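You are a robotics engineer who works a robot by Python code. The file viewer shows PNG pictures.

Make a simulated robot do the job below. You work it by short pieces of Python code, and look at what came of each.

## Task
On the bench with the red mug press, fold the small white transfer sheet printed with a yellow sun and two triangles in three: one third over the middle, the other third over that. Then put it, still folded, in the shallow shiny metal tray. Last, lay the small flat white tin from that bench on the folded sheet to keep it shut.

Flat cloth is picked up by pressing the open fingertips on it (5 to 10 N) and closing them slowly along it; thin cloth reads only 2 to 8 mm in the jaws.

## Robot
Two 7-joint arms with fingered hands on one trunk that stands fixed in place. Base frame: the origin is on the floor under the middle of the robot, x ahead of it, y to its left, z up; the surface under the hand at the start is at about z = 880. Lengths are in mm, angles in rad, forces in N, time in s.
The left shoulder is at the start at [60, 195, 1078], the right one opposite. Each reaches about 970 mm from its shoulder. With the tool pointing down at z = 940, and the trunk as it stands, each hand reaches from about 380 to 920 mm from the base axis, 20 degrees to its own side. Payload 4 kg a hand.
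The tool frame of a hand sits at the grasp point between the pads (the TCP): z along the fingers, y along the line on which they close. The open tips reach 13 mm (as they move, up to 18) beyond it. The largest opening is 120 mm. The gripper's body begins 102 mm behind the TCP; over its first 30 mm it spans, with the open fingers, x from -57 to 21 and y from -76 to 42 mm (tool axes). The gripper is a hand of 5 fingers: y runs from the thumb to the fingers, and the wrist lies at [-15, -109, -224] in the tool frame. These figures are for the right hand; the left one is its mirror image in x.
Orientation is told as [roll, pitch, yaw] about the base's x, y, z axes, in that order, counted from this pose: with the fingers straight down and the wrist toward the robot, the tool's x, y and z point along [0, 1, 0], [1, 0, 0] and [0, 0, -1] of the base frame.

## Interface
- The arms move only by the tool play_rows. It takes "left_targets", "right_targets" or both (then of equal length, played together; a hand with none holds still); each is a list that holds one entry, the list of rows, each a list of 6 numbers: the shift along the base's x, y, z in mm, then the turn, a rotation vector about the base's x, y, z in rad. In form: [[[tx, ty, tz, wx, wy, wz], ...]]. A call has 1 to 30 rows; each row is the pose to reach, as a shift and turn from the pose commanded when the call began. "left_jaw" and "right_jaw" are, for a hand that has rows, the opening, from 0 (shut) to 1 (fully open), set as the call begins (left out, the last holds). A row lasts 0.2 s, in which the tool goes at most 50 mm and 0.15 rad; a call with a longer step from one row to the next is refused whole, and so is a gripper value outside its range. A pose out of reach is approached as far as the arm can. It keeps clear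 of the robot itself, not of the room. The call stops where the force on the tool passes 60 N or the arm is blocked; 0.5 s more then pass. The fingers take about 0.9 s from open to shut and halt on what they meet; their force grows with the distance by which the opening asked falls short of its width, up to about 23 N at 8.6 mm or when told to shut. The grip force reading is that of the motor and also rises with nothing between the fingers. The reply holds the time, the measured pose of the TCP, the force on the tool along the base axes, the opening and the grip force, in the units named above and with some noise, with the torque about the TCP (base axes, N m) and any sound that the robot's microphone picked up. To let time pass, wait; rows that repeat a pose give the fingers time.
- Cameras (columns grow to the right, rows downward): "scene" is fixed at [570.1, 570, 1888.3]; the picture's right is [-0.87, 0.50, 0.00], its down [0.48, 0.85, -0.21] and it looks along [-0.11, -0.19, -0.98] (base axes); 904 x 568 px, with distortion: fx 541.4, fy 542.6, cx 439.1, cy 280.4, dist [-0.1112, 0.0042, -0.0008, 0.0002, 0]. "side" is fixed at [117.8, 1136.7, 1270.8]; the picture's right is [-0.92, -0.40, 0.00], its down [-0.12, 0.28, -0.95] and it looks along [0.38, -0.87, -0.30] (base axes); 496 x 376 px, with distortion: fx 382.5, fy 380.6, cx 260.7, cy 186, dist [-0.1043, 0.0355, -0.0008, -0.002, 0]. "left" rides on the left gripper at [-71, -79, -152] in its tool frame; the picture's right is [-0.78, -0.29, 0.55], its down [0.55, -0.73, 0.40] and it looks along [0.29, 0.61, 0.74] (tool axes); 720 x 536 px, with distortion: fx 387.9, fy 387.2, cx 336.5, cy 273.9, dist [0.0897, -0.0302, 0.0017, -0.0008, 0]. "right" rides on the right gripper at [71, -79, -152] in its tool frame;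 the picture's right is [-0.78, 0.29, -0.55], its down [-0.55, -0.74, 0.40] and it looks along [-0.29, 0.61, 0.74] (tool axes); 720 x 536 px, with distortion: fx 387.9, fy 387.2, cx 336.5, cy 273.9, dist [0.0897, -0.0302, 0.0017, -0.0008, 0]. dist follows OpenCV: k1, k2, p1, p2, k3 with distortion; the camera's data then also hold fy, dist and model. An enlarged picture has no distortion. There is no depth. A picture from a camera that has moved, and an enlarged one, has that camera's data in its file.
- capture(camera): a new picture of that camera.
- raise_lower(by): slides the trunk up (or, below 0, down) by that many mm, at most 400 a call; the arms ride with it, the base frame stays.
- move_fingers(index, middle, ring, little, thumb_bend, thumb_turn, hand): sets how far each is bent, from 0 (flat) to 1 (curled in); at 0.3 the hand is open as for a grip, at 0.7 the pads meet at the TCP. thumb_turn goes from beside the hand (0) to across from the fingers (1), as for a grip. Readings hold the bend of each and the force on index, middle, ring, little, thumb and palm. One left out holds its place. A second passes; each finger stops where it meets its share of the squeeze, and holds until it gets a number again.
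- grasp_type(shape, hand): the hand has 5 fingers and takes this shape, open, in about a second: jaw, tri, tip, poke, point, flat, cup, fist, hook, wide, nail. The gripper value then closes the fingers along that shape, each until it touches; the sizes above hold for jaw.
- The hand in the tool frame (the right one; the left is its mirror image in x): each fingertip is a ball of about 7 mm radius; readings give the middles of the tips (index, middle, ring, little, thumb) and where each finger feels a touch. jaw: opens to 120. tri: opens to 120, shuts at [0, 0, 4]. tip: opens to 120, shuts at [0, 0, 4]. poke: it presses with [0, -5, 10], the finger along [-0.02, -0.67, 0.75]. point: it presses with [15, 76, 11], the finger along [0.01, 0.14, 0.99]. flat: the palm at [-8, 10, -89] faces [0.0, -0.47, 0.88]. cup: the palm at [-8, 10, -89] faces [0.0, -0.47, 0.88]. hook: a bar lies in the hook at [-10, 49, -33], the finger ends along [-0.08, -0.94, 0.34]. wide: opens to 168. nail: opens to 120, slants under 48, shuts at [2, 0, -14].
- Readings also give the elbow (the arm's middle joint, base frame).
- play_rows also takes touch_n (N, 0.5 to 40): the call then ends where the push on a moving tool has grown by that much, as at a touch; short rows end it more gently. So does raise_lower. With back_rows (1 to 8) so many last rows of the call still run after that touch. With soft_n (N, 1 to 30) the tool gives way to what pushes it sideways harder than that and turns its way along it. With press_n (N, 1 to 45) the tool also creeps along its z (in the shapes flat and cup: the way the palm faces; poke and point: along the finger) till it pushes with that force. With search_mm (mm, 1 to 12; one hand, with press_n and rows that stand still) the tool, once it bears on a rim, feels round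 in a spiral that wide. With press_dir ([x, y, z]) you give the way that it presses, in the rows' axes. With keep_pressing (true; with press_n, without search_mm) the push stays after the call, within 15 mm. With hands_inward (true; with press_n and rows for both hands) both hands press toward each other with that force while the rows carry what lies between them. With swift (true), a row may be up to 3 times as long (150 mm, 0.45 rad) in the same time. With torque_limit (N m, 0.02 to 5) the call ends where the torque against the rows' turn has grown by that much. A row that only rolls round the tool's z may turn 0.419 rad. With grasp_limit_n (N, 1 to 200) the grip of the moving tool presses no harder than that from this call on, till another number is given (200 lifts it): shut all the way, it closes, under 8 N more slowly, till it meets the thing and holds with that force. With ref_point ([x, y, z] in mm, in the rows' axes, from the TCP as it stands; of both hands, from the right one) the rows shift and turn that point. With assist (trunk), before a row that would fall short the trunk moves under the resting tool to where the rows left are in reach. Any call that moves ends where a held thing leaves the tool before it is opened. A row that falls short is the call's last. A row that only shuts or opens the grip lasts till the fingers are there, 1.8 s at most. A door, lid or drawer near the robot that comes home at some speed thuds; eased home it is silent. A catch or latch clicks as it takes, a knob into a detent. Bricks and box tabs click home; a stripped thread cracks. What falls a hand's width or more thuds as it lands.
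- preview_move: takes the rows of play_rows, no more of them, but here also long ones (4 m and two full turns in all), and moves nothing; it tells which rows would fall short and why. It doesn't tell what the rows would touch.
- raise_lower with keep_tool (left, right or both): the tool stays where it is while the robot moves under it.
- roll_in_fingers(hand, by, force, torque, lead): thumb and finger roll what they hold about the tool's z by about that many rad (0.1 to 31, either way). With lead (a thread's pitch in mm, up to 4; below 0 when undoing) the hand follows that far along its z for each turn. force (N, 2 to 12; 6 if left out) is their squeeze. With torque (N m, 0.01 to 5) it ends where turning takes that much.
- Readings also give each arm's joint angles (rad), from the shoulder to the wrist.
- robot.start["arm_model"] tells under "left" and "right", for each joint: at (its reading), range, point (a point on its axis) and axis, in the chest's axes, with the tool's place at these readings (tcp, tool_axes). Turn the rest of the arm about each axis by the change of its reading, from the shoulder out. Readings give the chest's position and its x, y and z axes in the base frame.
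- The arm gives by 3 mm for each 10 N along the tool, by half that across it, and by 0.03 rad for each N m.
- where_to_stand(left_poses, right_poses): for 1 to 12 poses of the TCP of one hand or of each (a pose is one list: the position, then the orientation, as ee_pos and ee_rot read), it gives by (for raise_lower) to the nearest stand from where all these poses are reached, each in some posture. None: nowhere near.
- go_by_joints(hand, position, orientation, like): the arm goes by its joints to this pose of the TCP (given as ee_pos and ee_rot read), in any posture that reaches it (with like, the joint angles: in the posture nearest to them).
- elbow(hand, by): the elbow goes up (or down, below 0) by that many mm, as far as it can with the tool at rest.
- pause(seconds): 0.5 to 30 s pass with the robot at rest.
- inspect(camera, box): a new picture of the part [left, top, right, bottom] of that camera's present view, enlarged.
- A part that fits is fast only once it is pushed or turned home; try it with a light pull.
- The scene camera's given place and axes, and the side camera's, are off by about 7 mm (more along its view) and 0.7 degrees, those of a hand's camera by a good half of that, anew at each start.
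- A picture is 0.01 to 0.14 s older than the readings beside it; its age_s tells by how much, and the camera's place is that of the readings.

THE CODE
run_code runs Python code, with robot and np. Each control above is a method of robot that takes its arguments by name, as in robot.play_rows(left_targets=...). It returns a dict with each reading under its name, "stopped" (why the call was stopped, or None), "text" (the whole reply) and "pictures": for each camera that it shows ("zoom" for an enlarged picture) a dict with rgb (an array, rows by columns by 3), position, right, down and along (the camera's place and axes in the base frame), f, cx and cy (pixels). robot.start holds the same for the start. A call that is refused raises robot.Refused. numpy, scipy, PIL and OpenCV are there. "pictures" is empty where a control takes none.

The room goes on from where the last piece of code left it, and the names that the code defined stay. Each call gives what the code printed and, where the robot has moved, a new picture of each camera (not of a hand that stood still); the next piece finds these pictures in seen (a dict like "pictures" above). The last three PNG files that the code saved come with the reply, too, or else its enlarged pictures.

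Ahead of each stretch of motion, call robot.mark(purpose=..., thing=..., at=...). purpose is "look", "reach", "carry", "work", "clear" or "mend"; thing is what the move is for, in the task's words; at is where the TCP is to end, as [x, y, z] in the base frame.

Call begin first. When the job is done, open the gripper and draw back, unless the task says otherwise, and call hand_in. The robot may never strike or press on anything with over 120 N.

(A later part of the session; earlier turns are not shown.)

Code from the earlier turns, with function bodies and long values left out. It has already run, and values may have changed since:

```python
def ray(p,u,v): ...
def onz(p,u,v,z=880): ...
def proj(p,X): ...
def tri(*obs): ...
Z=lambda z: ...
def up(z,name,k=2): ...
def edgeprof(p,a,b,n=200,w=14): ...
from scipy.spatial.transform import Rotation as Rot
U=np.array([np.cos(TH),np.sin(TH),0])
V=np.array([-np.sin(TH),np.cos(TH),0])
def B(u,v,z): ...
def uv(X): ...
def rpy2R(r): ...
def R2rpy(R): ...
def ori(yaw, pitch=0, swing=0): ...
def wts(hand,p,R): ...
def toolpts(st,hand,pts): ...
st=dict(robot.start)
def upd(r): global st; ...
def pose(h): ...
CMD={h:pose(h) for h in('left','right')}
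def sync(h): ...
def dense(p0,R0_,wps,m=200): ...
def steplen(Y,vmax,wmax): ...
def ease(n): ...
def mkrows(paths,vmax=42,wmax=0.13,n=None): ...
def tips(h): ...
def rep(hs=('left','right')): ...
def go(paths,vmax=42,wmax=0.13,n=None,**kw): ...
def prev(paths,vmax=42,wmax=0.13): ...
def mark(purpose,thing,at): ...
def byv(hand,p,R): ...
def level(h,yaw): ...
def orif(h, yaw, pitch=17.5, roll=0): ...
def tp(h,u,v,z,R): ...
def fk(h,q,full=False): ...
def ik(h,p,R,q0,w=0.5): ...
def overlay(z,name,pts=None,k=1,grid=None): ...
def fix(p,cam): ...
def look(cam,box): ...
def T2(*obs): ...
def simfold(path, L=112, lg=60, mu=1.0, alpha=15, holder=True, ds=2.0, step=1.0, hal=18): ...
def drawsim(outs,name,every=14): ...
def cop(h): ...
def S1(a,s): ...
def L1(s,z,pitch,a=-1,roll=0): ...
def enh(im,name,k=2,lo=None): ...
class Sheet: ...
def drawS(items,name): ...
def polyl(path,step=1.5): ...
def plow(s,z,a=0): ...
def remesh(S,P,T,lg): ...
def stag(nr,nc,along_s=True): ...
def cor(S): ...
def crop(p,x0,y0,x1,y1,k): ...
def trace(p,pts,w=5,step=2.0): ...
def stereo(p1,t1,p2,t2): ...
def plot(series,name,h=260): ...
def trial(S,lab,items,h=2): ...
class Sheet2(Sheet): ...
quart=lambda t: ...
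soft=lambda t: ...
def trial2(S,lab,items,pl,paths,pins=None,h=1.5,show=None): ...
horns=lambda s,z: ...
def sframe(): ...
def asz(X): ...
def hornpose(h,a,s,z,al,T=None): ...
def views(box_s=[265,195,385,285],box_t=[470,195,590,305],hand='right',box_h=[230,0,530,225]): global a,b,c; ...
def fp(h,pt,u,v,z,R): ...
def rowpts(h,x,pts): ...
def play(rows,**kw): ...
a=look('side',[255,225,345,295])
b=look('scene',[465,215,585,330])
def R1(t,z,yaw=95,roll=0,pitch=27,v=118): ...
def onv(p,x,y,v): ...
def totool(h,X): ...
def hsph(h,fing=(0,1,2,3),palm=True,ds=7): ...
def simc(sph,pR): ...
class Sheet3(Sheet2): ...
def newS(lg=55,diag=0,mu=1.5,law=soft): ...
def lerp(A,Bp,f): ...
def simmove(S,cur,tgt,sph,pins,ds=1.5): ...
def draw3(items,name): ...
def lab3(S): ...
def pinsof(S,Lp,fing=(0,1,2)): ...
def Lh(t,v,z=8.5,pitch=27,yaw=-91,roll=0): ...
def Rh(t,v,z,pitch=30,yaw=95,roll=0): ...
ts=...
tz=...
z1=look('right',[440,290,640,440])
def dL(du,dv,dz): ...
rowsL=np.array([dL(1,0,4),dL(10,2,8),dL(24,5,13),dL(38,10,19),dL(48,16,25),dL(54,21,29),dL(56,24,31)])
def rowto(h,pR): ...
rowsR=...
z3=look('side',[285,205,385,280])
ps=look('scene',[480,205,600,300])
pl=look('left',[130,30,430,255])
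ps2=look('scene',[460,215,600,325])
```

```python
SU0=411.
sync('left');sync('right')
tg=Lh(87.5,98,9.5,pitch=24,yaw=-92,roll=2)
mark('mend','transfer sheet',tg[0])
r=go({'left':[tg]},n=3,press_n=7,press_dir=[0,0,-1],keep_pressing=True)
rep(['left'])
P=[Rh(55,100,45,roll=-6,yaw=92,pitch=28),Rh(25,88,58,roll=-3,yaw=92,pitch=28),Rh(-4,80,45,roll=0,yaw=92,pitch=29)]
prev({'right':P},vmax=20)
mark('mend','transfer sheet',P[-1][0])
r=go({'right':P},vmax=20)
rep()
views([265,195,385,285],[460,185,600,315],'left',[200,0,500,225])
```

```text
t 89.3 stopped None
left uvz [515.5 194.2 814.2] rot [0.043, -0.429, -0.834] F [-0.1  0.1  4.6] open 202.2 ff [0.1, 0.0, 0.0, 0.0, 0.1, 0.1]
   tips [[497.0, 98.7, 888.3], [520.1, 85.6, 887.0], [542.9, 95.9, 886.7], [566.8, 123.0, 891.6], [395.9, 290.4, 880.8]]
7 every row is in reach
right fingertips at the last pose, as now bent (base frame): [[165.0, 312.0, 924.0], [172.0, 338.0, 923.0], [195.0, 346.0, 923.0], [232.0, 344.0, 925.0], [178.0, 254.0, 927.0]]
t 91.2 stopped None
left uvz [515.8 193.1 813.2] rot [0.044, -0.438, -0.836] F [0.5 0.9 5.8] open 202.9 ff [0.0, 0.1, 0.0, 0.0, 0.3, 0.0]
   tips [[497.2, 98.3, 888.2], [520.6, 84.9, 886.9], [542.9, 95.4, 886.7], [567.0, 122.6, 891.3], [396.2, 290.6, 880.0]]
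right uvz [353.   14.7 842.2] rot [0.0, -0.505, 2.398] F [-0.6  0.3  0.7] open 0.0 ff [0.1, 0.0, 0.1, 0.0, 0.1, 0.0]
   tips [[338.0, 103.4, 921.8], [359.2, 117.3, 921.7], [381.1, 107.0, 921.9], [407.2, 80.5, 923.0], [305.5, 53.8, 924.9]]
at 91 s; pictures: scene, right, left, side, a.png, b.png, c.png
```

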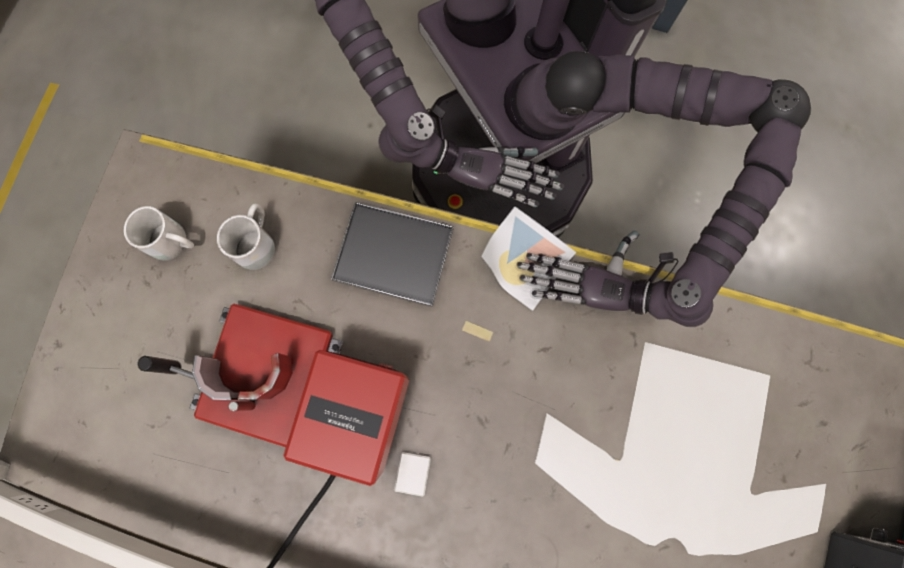

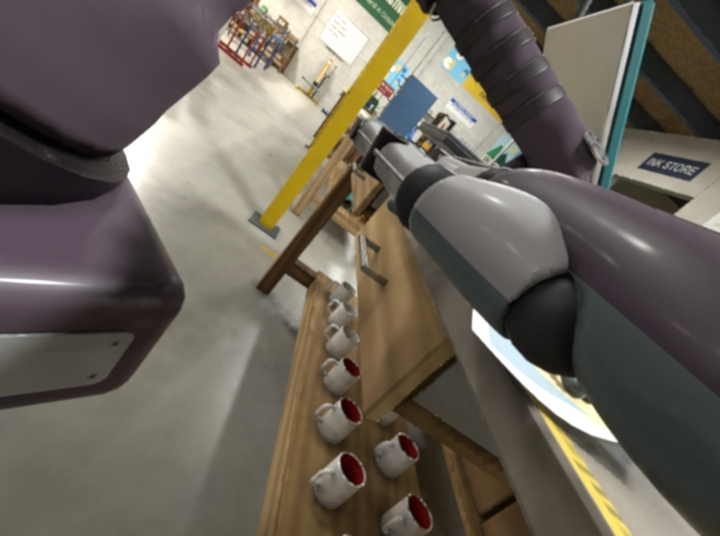

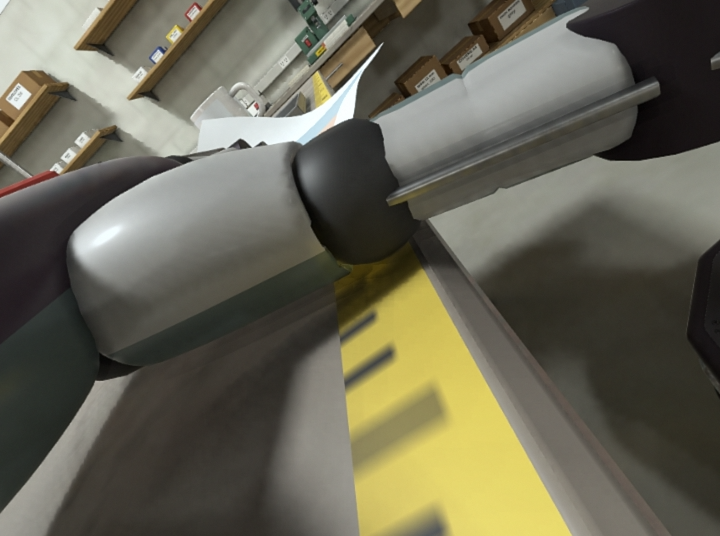

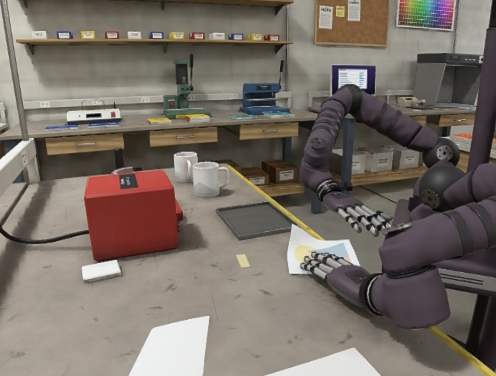

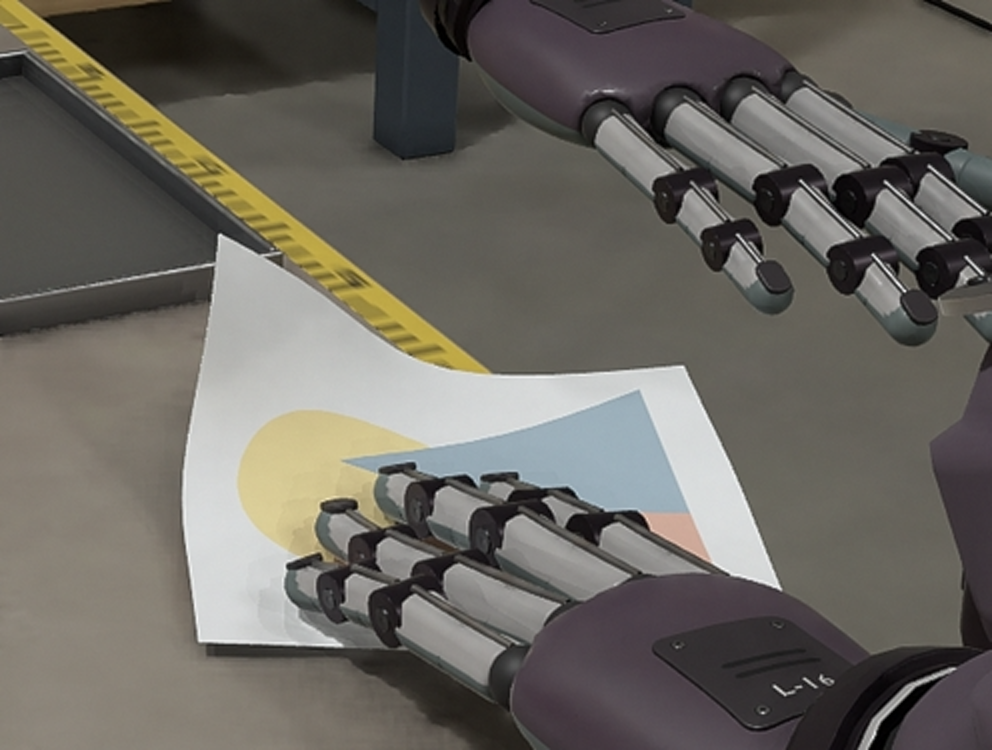

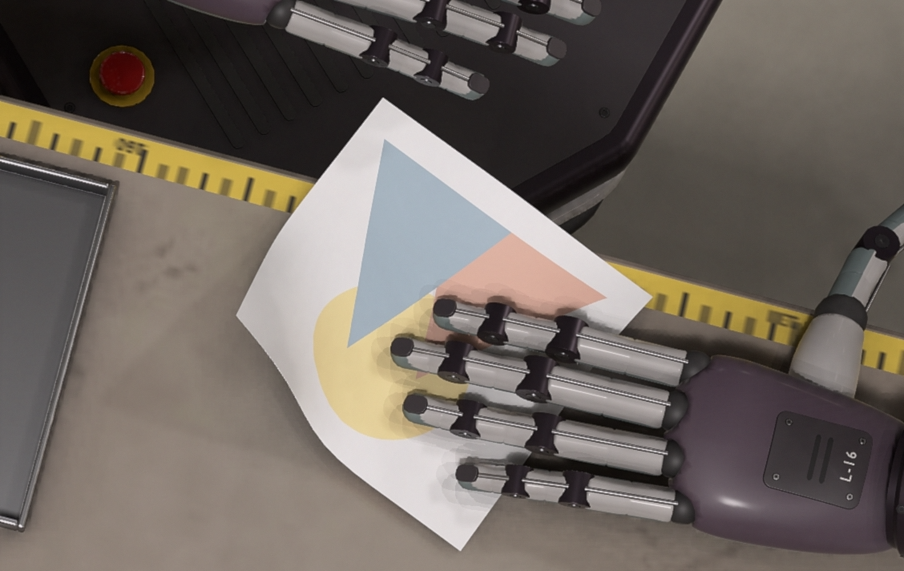

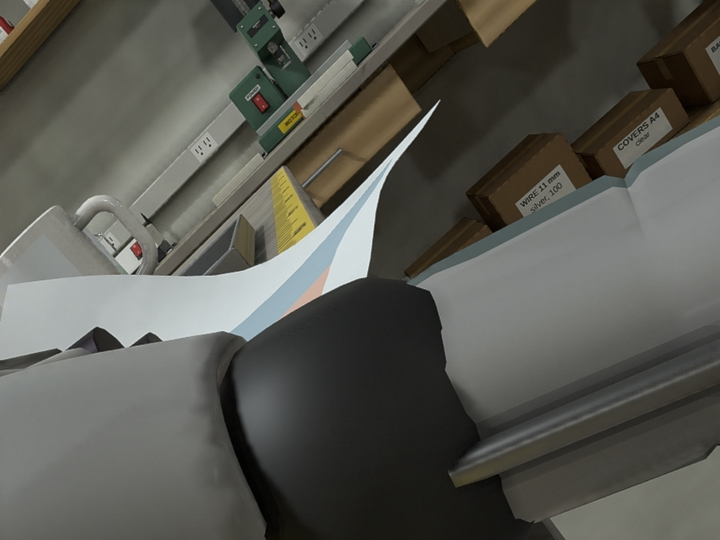

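```python
nR=T2((b,383,98),(a,685/2,365/2));fR=T2((b,236,315),(a,219/2,233/2));fL=T2((b,461,551),(a,198/2,642/2))
print(nR,fR,fL,[uv(onz(b,654,298,z)) for z in (885,895)])
d=fL[0]-nR[0];print(np.linalg.norm(d),np.degrees(np.arctan2(d[1],d[0]))-45,(fL[0]+nR[0])/2)
sync('left')
def dragpose(h,c_uv,ang,to_uv):
    p_,R_=CMD[h];Rz=Rot.from_rotvec([0,0,np.radians(ang)]).as_matrix();c=B(*c_uv,880);return (B(*to_uv,880)+Rz@(p_-c),Rz@R_)
ang=45-np.degrees(np.arctan2(d[1],d[0]));cen=((fL[0]+nR[0])/2)[:2]
tg=dragpose('left',cen,ang,(498,104));prev({'left':[tg]},vmax=15,wmax=.07)
```

```text
(array([407.3,  46.9, 887.2]), [1.1, 1.1]) (array([535.5,   7.5, 932.3]), [0.5, 0.5]) (array([598.2, 127.9, 883.8]), [1.0, 1.0]) [array([466.7, 184. , 885. ]), array([470. , 182.1, 895. ])]
207.41402243093023 -22.013512077305705 [502.7  87.4 885.5]
8 every row is in reach
left fingertips at the last pose, as now bent (base frame): [[267.0, 425.0, 883.0], [289.0, 441.0, 883.0], [288.0, 465.0, 882.0], [271.0, 498.0, 887.0], [50.0, 407.0, 879.0]]
at 91 s; pictures: scene, side
```

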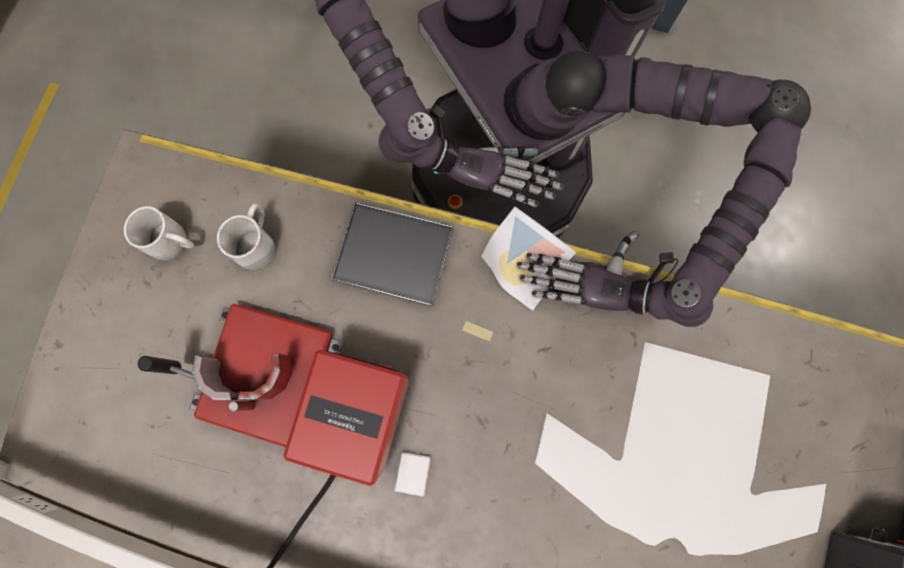

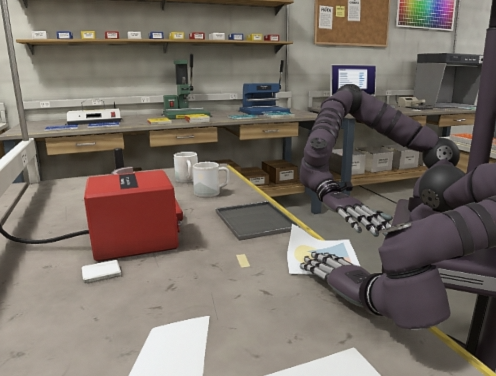

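```python
mark('mend','transfer sheet',tg[0])
r=go({'left':[tg]},vmax=15,wmax=.07,press_n=6,press_dir=[0,0,-1],keep_pressing=True)
rep(['left'])
views([255,195,375,285],[460,185,600,315],'left',[200,0,500,225])
```

```text
t 93.3 stopped None
left uvz [470.5 207.3 812.5] rot [0.041, -0.434, -0.457] F [ 0.3 -0.4  5. ] open 202.9 ff [0.0, 0.1, 0.1, 0.1, 0.1, 0.1]
   tips [[489.5, 112.0, 886.7], [515.1, 108.3, 885.7], [531.4, 126.4, 885.5], [544.4, 160.4, 890.2], [323.6, 253.7, 880.0]]
at 93 s; pictures: scene, left, side, a.png, b.png, c.png
```

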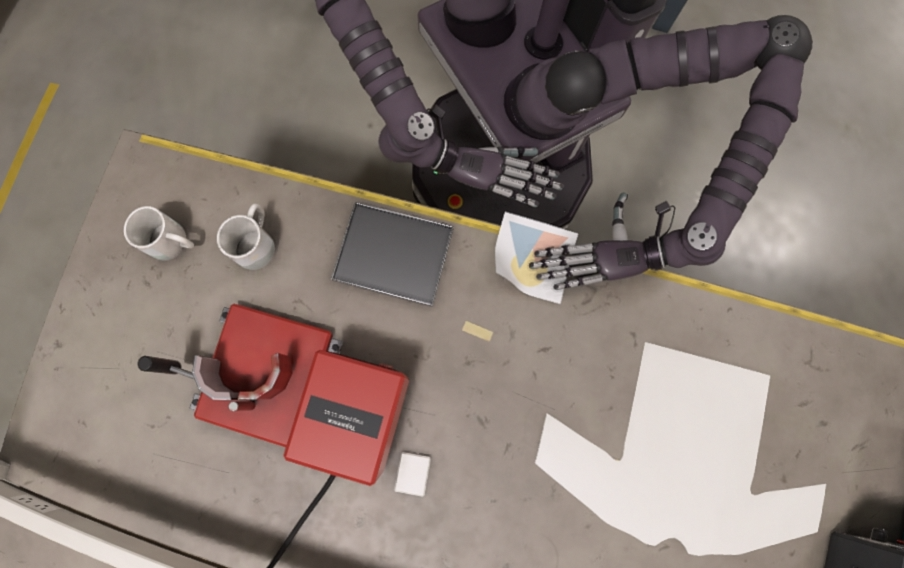

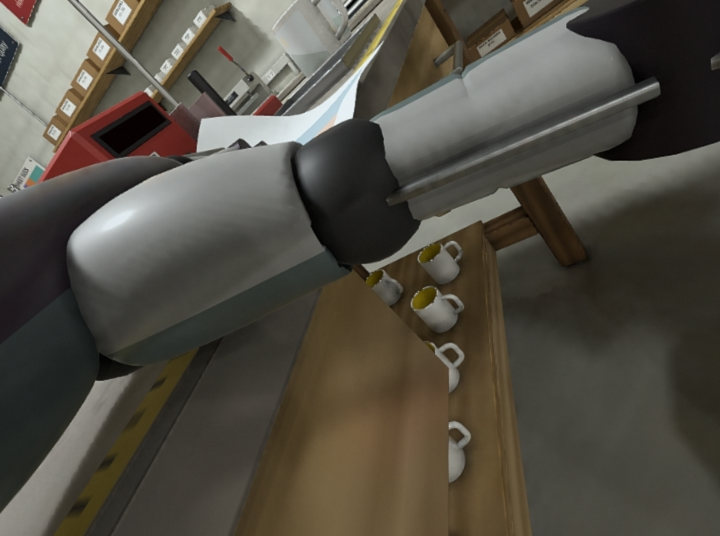

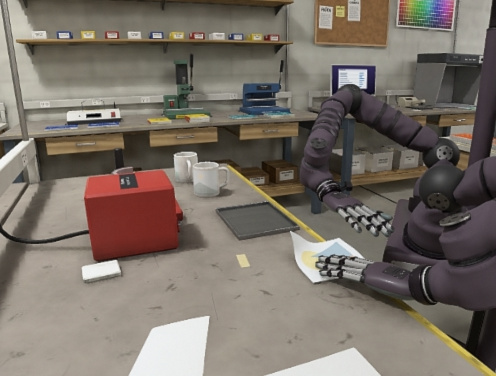

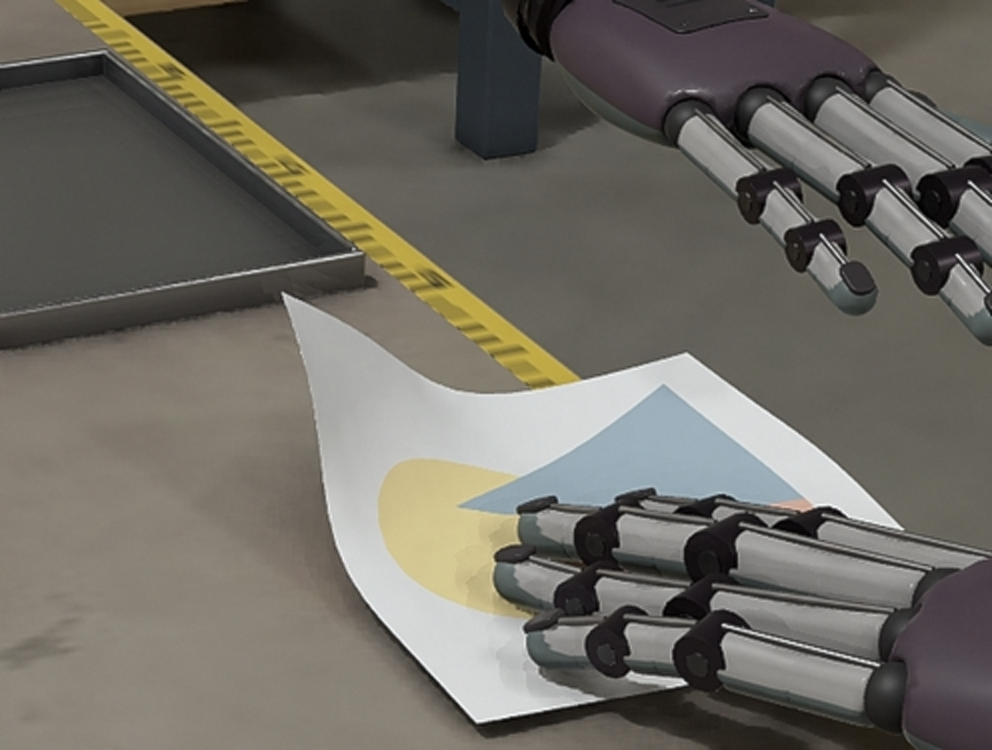

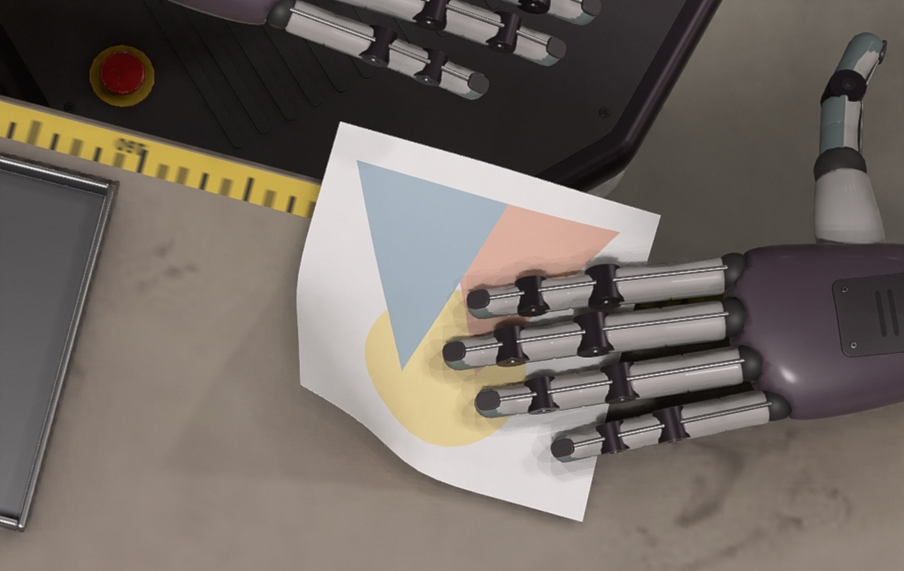

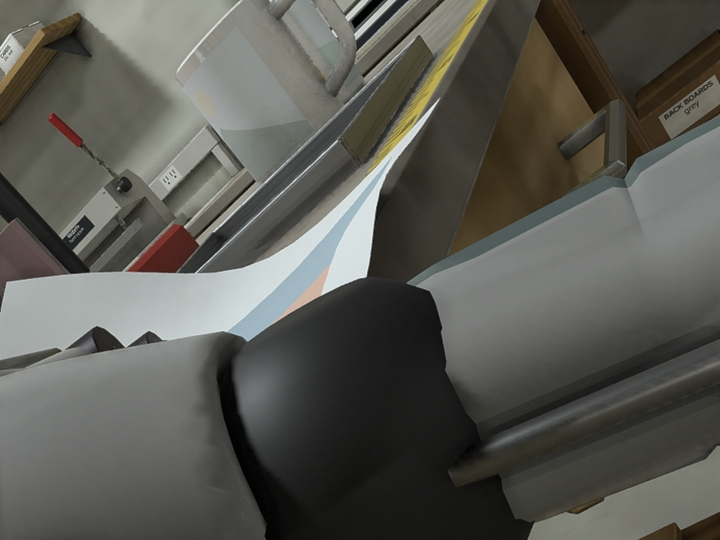

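```python
nR=T2((b,340,122),(a,687/2,352/2));fL=T2((b,583,521),(a,479/2,723/2))
print(nR,fL,[uv(onz(b,661,215,z)) for z in (885,895)])
SU0=423.
sync('left')
P=[Lh(66,113,24,pitch=23,yaw=-71,roll=2),Lh(63,122,36,pitch=23,yaw=-81,roll=2),Lh(59,128,24,pitch=24,yaw=-91,roll=2)]
mark('reach','transfer sheet',P[-1][0])
r=go({'left':P},vmax=16)
if r['stopped']: r=go({'left':P[1:]},vmax=16)
rep(['left'])
views([255,195,375,285],[460,185,600,315],'left',[200,0,500,225])
```

```text
(array([423.6,  30.9, 887.2]), [0.9, 0.9]) (array([571.1, 176.1, 884. ]), [1.4, 1.4]) [array([428.4, 178.9, 885. ]), array([432.1, 177.1, 895. ])]
STOP: stopped in row 5 (left hand): the held thing left the tool; the commanded pose is now the measured one
t 96.1 stopped None
left uvz [498.5 222.3 832.2] rot [0.036, -0.421, -0.808] F [0.1 1.  0. ] open 202.5 ff [0.1, 0.0, 0.1, 0.1, 0.0, 0.0]
   tips [[483.9, 126.1, 903.3], [505.3, 112.7, 903.8], [528.4, 124.7, 900.4], [552.0, 151.7, 908.7], [377.0, 315.7, 901.4]]
at 96 s; pictures: scene, left, side, a.png, b.png, c.png
```

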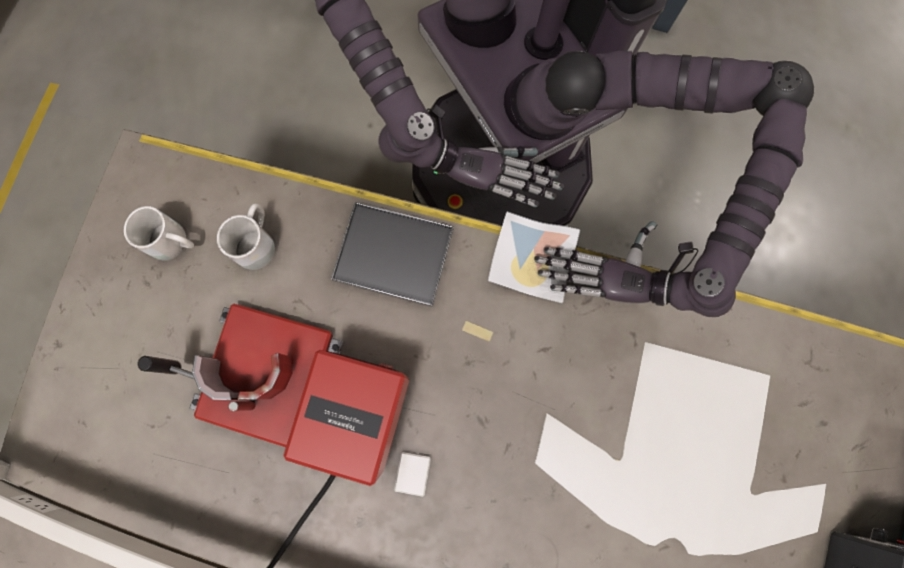

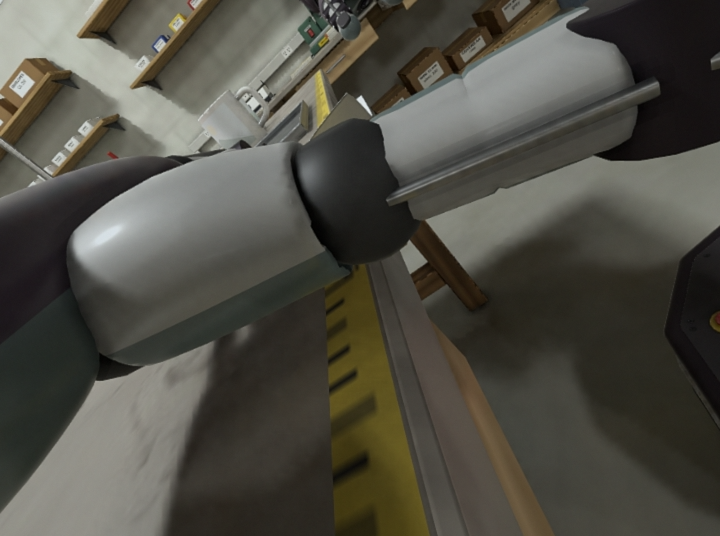

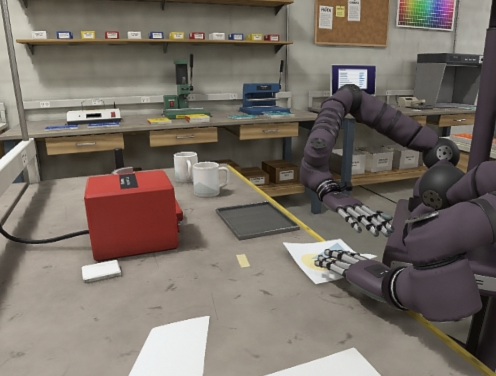

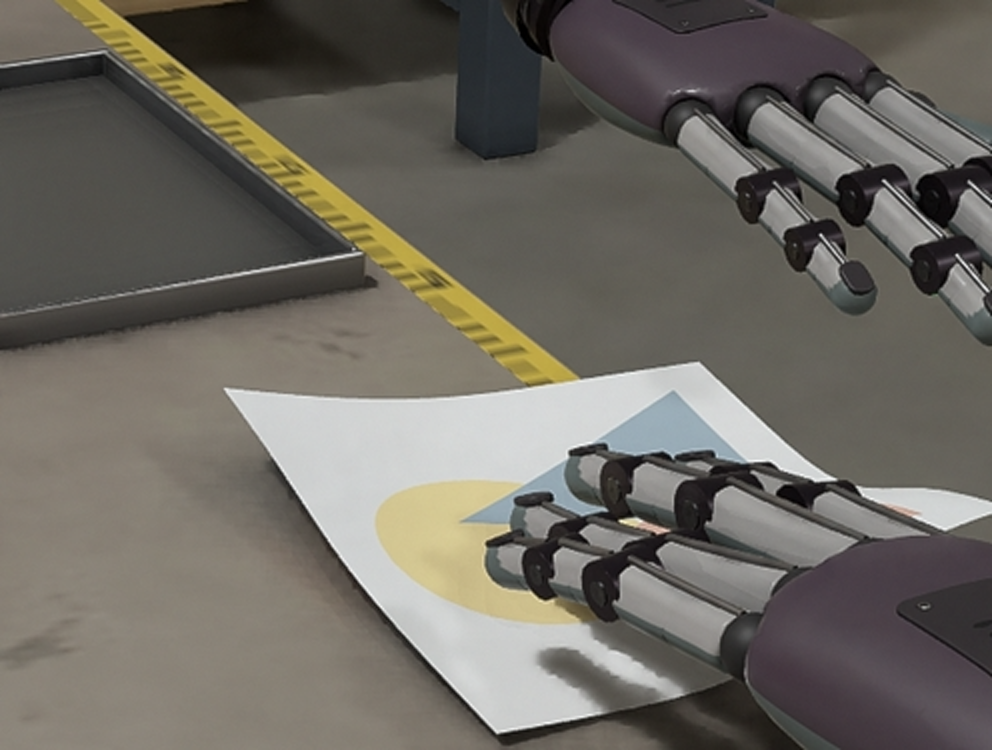

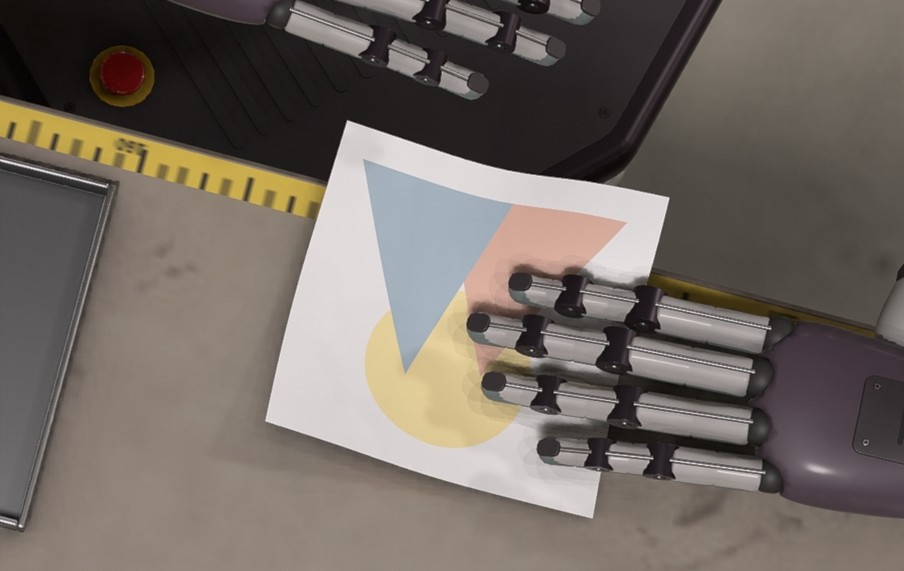

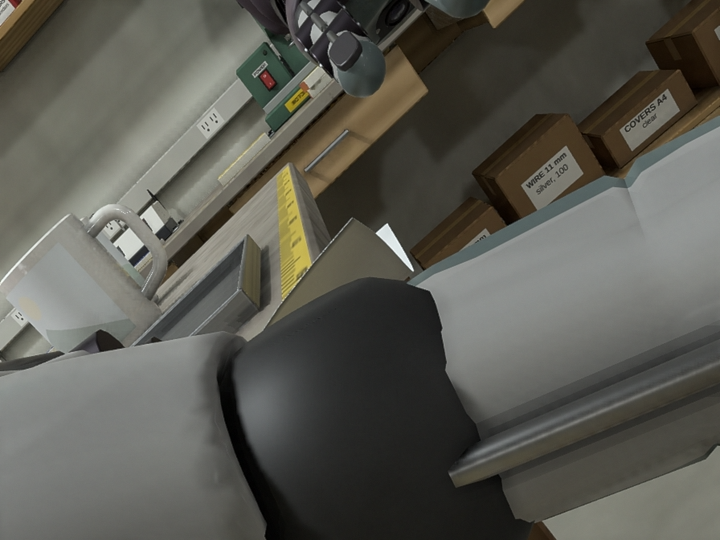

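```python
nR=T2((b,347,121),(a,699/2,362/2));fR=T2((b,266,421),(a,224/2,388/2));fL=T2((b,593,518),(a,498/2,734/2))
print(nR,fR,fL,[uv(onz(b,669,197,z)) for z in (895,905)])
SU0=422.5
tg=Lh(58,129,9,pitch=24,yaw=-90,roll=3)
mark('reach','transfer sheet',tg[0])
r=go({'left':[tg]},n=3)
r=play({'left':np.zeros((2,6))},press_n=6,press_dir=[0,0,-1],keep_pressing=True)
rep(['left']);print(cop('left'))
P=[Rh(-18,82,15,yaw=92,pitch=30),Rh(-16,84,-18,yaw=92,pitch=30),Rh(0,86,-24,yaw=92,pitch=30),Rh(9,86,-16,yaw=92,pitch=30)]
prev({'right':P},vmax=22)
views([265,195,385,285],[460,185,600,315],'left',[200,0,500,225])
```

```text
(array([421.4,  33.9, 885. ]), [1.0, 1.0]) (array([569.3,  31.8, 902.3]), [0.6, 0.6]) (array([568.4, 180.2, 883. ]), [1.4, 1.4]) [array([423. , 178.8, 895. ]), array([426.8, 177. , 905. ])]
t 97.9 stopped None
left uvz [494.6 224.2 817.2] rot [0.056, -0.429, -0.802] F [0.4 0.2 0.6] open 202.5 ff [0.0, 0.0, 0.0, 0.1, 0.0, 0.0]
   tips [[480.0, 128.3, 888.9], [501.6, 115.3, 889.8], [524.5, 127.1, 887.7], [547.6, 155.0, 895.3], [370.5, 316.3, 883.4]]
(array([0.4, 0.2, 0.6]), np.float64(637.6217548219495), np.float64(46.009081229204696))
7 every row is in reach
right fingertips at the last pose, as now bent (base frame): [[177.0, 334.0, 863.0], [183.0, 360.0, 862.0], [207.0, 368.0, 862.0], [244.0, 367.0, 863.0], [191.0, 276.0, 865.0]]
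at 98 s; pictures: scene, left, side, a.png, b.png, c.png
```

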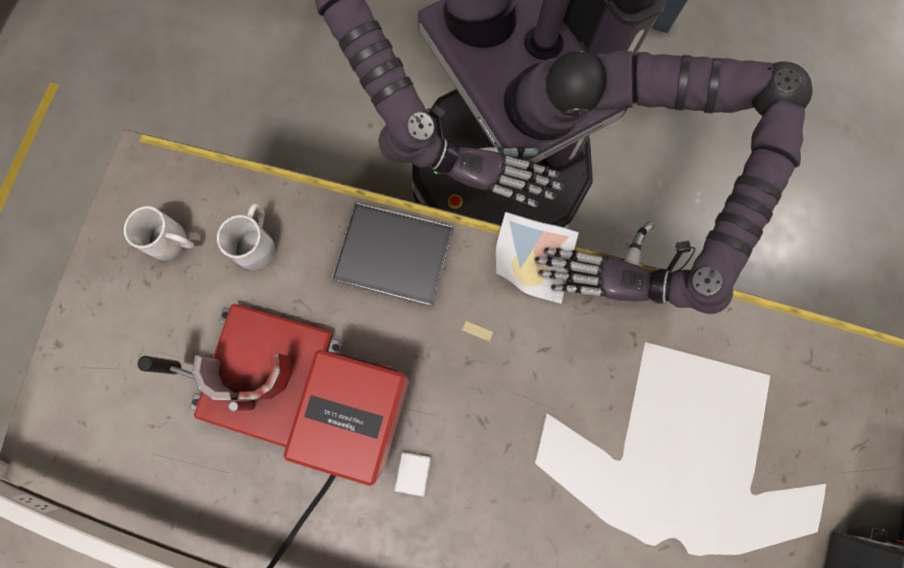

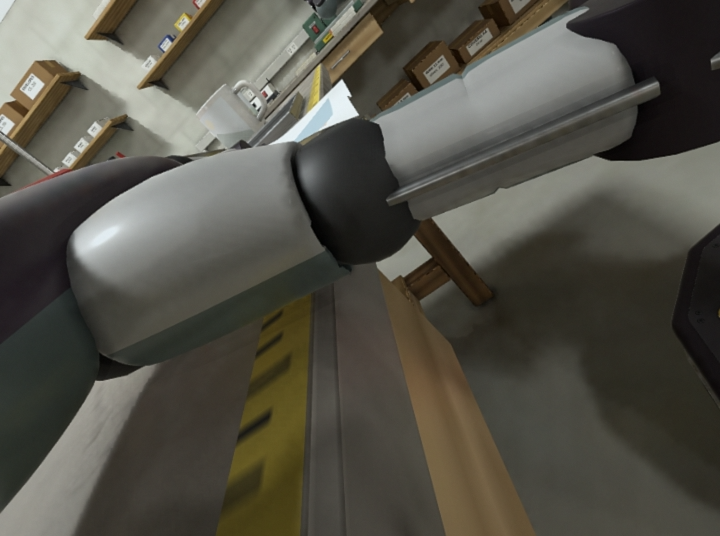

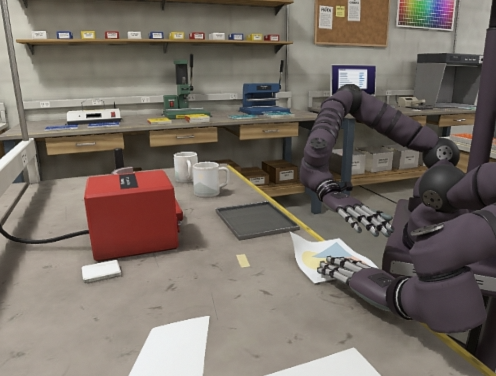

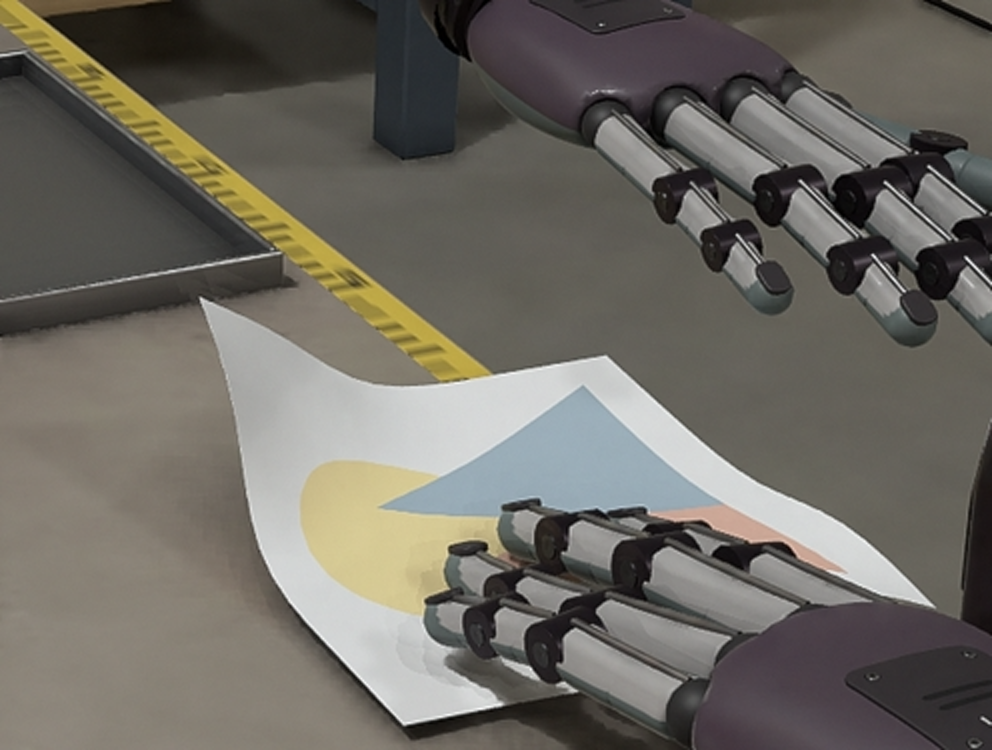

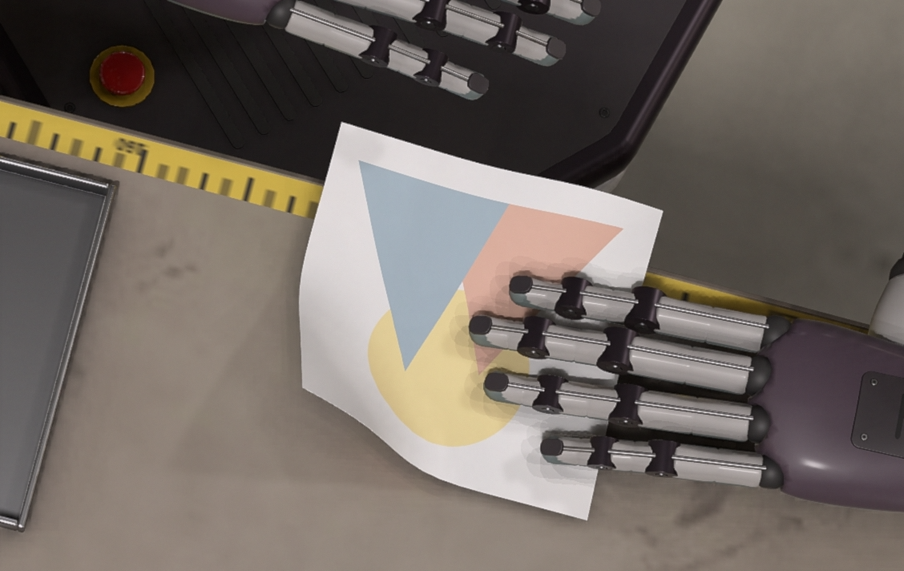

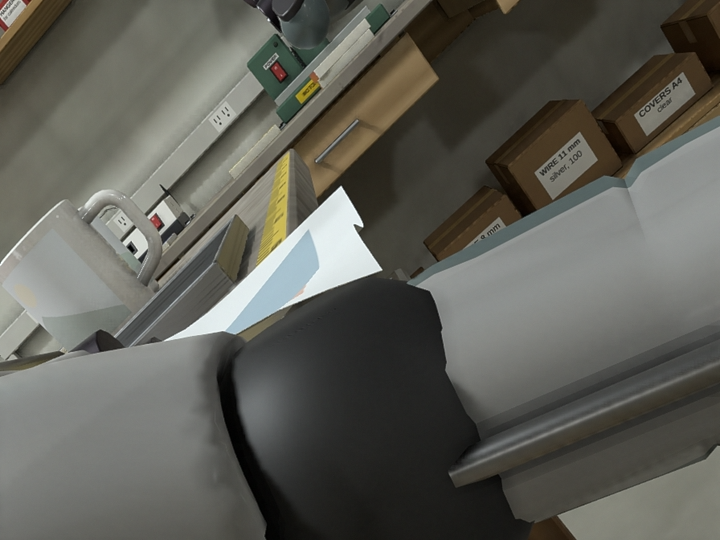

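```python
P=[Rh(-18,83,15,yaw=92,pitch=30),Rh(-16,86,-18,yaw=92,pitch=30),Rh(0,88,-25,yaw=92,pitch=30),Rh(10,89,-16,yaw=92,pitch=30)]
mark('reach','transfer sheet',P[-1][0])
r=go({'right':P},vmax=22)
rep();print(cop('left'))
if st['left_wrist_force'][2]>4 and not r['stopped']:
    P=[Rh(13,89,5,roll=-2,yaw=92),Rh(22,89,20,roll=-6,yaw=92),Rh(35,89,28,roll=-10,yaw=92),Rh(46,89,31,roll=-10,yaw=92)]
    mark('work','transfer sheet',P[-1][0])
    r=go({'right':P},vmax=10)
    rep()
z3=look('side',[285,205,385,280]);overlay(z3,'c.png',pts=[],k=2)
ps=look('scene',[485,210,595,305]);overlay(ps,'b.png',pts=[])
pl=look('left',[150,20,390,200]);overlay(pl,'a.png',pts=[])
```

```text
t 99.9 stopped None
left uvz [494.1 224.9 812.7] rot [0.063, -0.436, -0.803] F [-0.1  0.6  5.4] open 203.0 ff [0.0, 0.0, 0.0, 0.0, 0.1, 0.1]
   tips [[478.6, 128.6, 886.8], [501.9, 116.1, 886.7], [523.8, 127.4, 886.5], [546.8, 156.4, 891.6], [369.4, 317.3, 877.5]]
right uvz [377.8  25.5 783. ] rot [-0.002, -0.523, 2.398] F [-0.4 -0.3  0. ] open 0.0 ff [0.0, 0.1, 0.1, 0.0, 0.0, 0.0]
   tips [[362.8, 112.8, 864.2], [384.0, 126.6, 864.3], [405.9, 116.3, 864.4], [432.0, 89.8, 865.0], [330.3, 63.2, 866.3]]
(array([-0.1,  0.6,  5.4]), np.float64(498.8402639010697), np.float64(123.29585241289436))
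t 102.2 stopped None
left uvz [494.1 225.  812.7] rot [0.063, -0.433, -0.802] F [-0.5  0.1  5.2] open 203.0 ff [0.0, 0.1, 0.1, 0.0, 0.0, 0.0]
   tips [[478.7, 128.4, 886.5], [502.1, 115.9, 886.4], [523.9, 127.3, 886.2], [546.9, 156.3, 891.4], [369.4, 317.1, 877.8]]
right uvz [400.6  26.  838.9] rot [0.204, -0.513, 2.298] F [ 0.1  0.2 -0.4] open 0.0 ff [0.0, 0.0, 0.1, 0.1, 0.0, 0.1]
   tips [[400.0, 113.9, 920.7], [420.9, 127.8, 917.0], [442.4, 117.5, 913.2], [468.3, 91.0, 909.4], [368.5, 64.2, 929.0]]
at 102 s; pictures: scene, right, left, side, c.png, b.png, a.png
```

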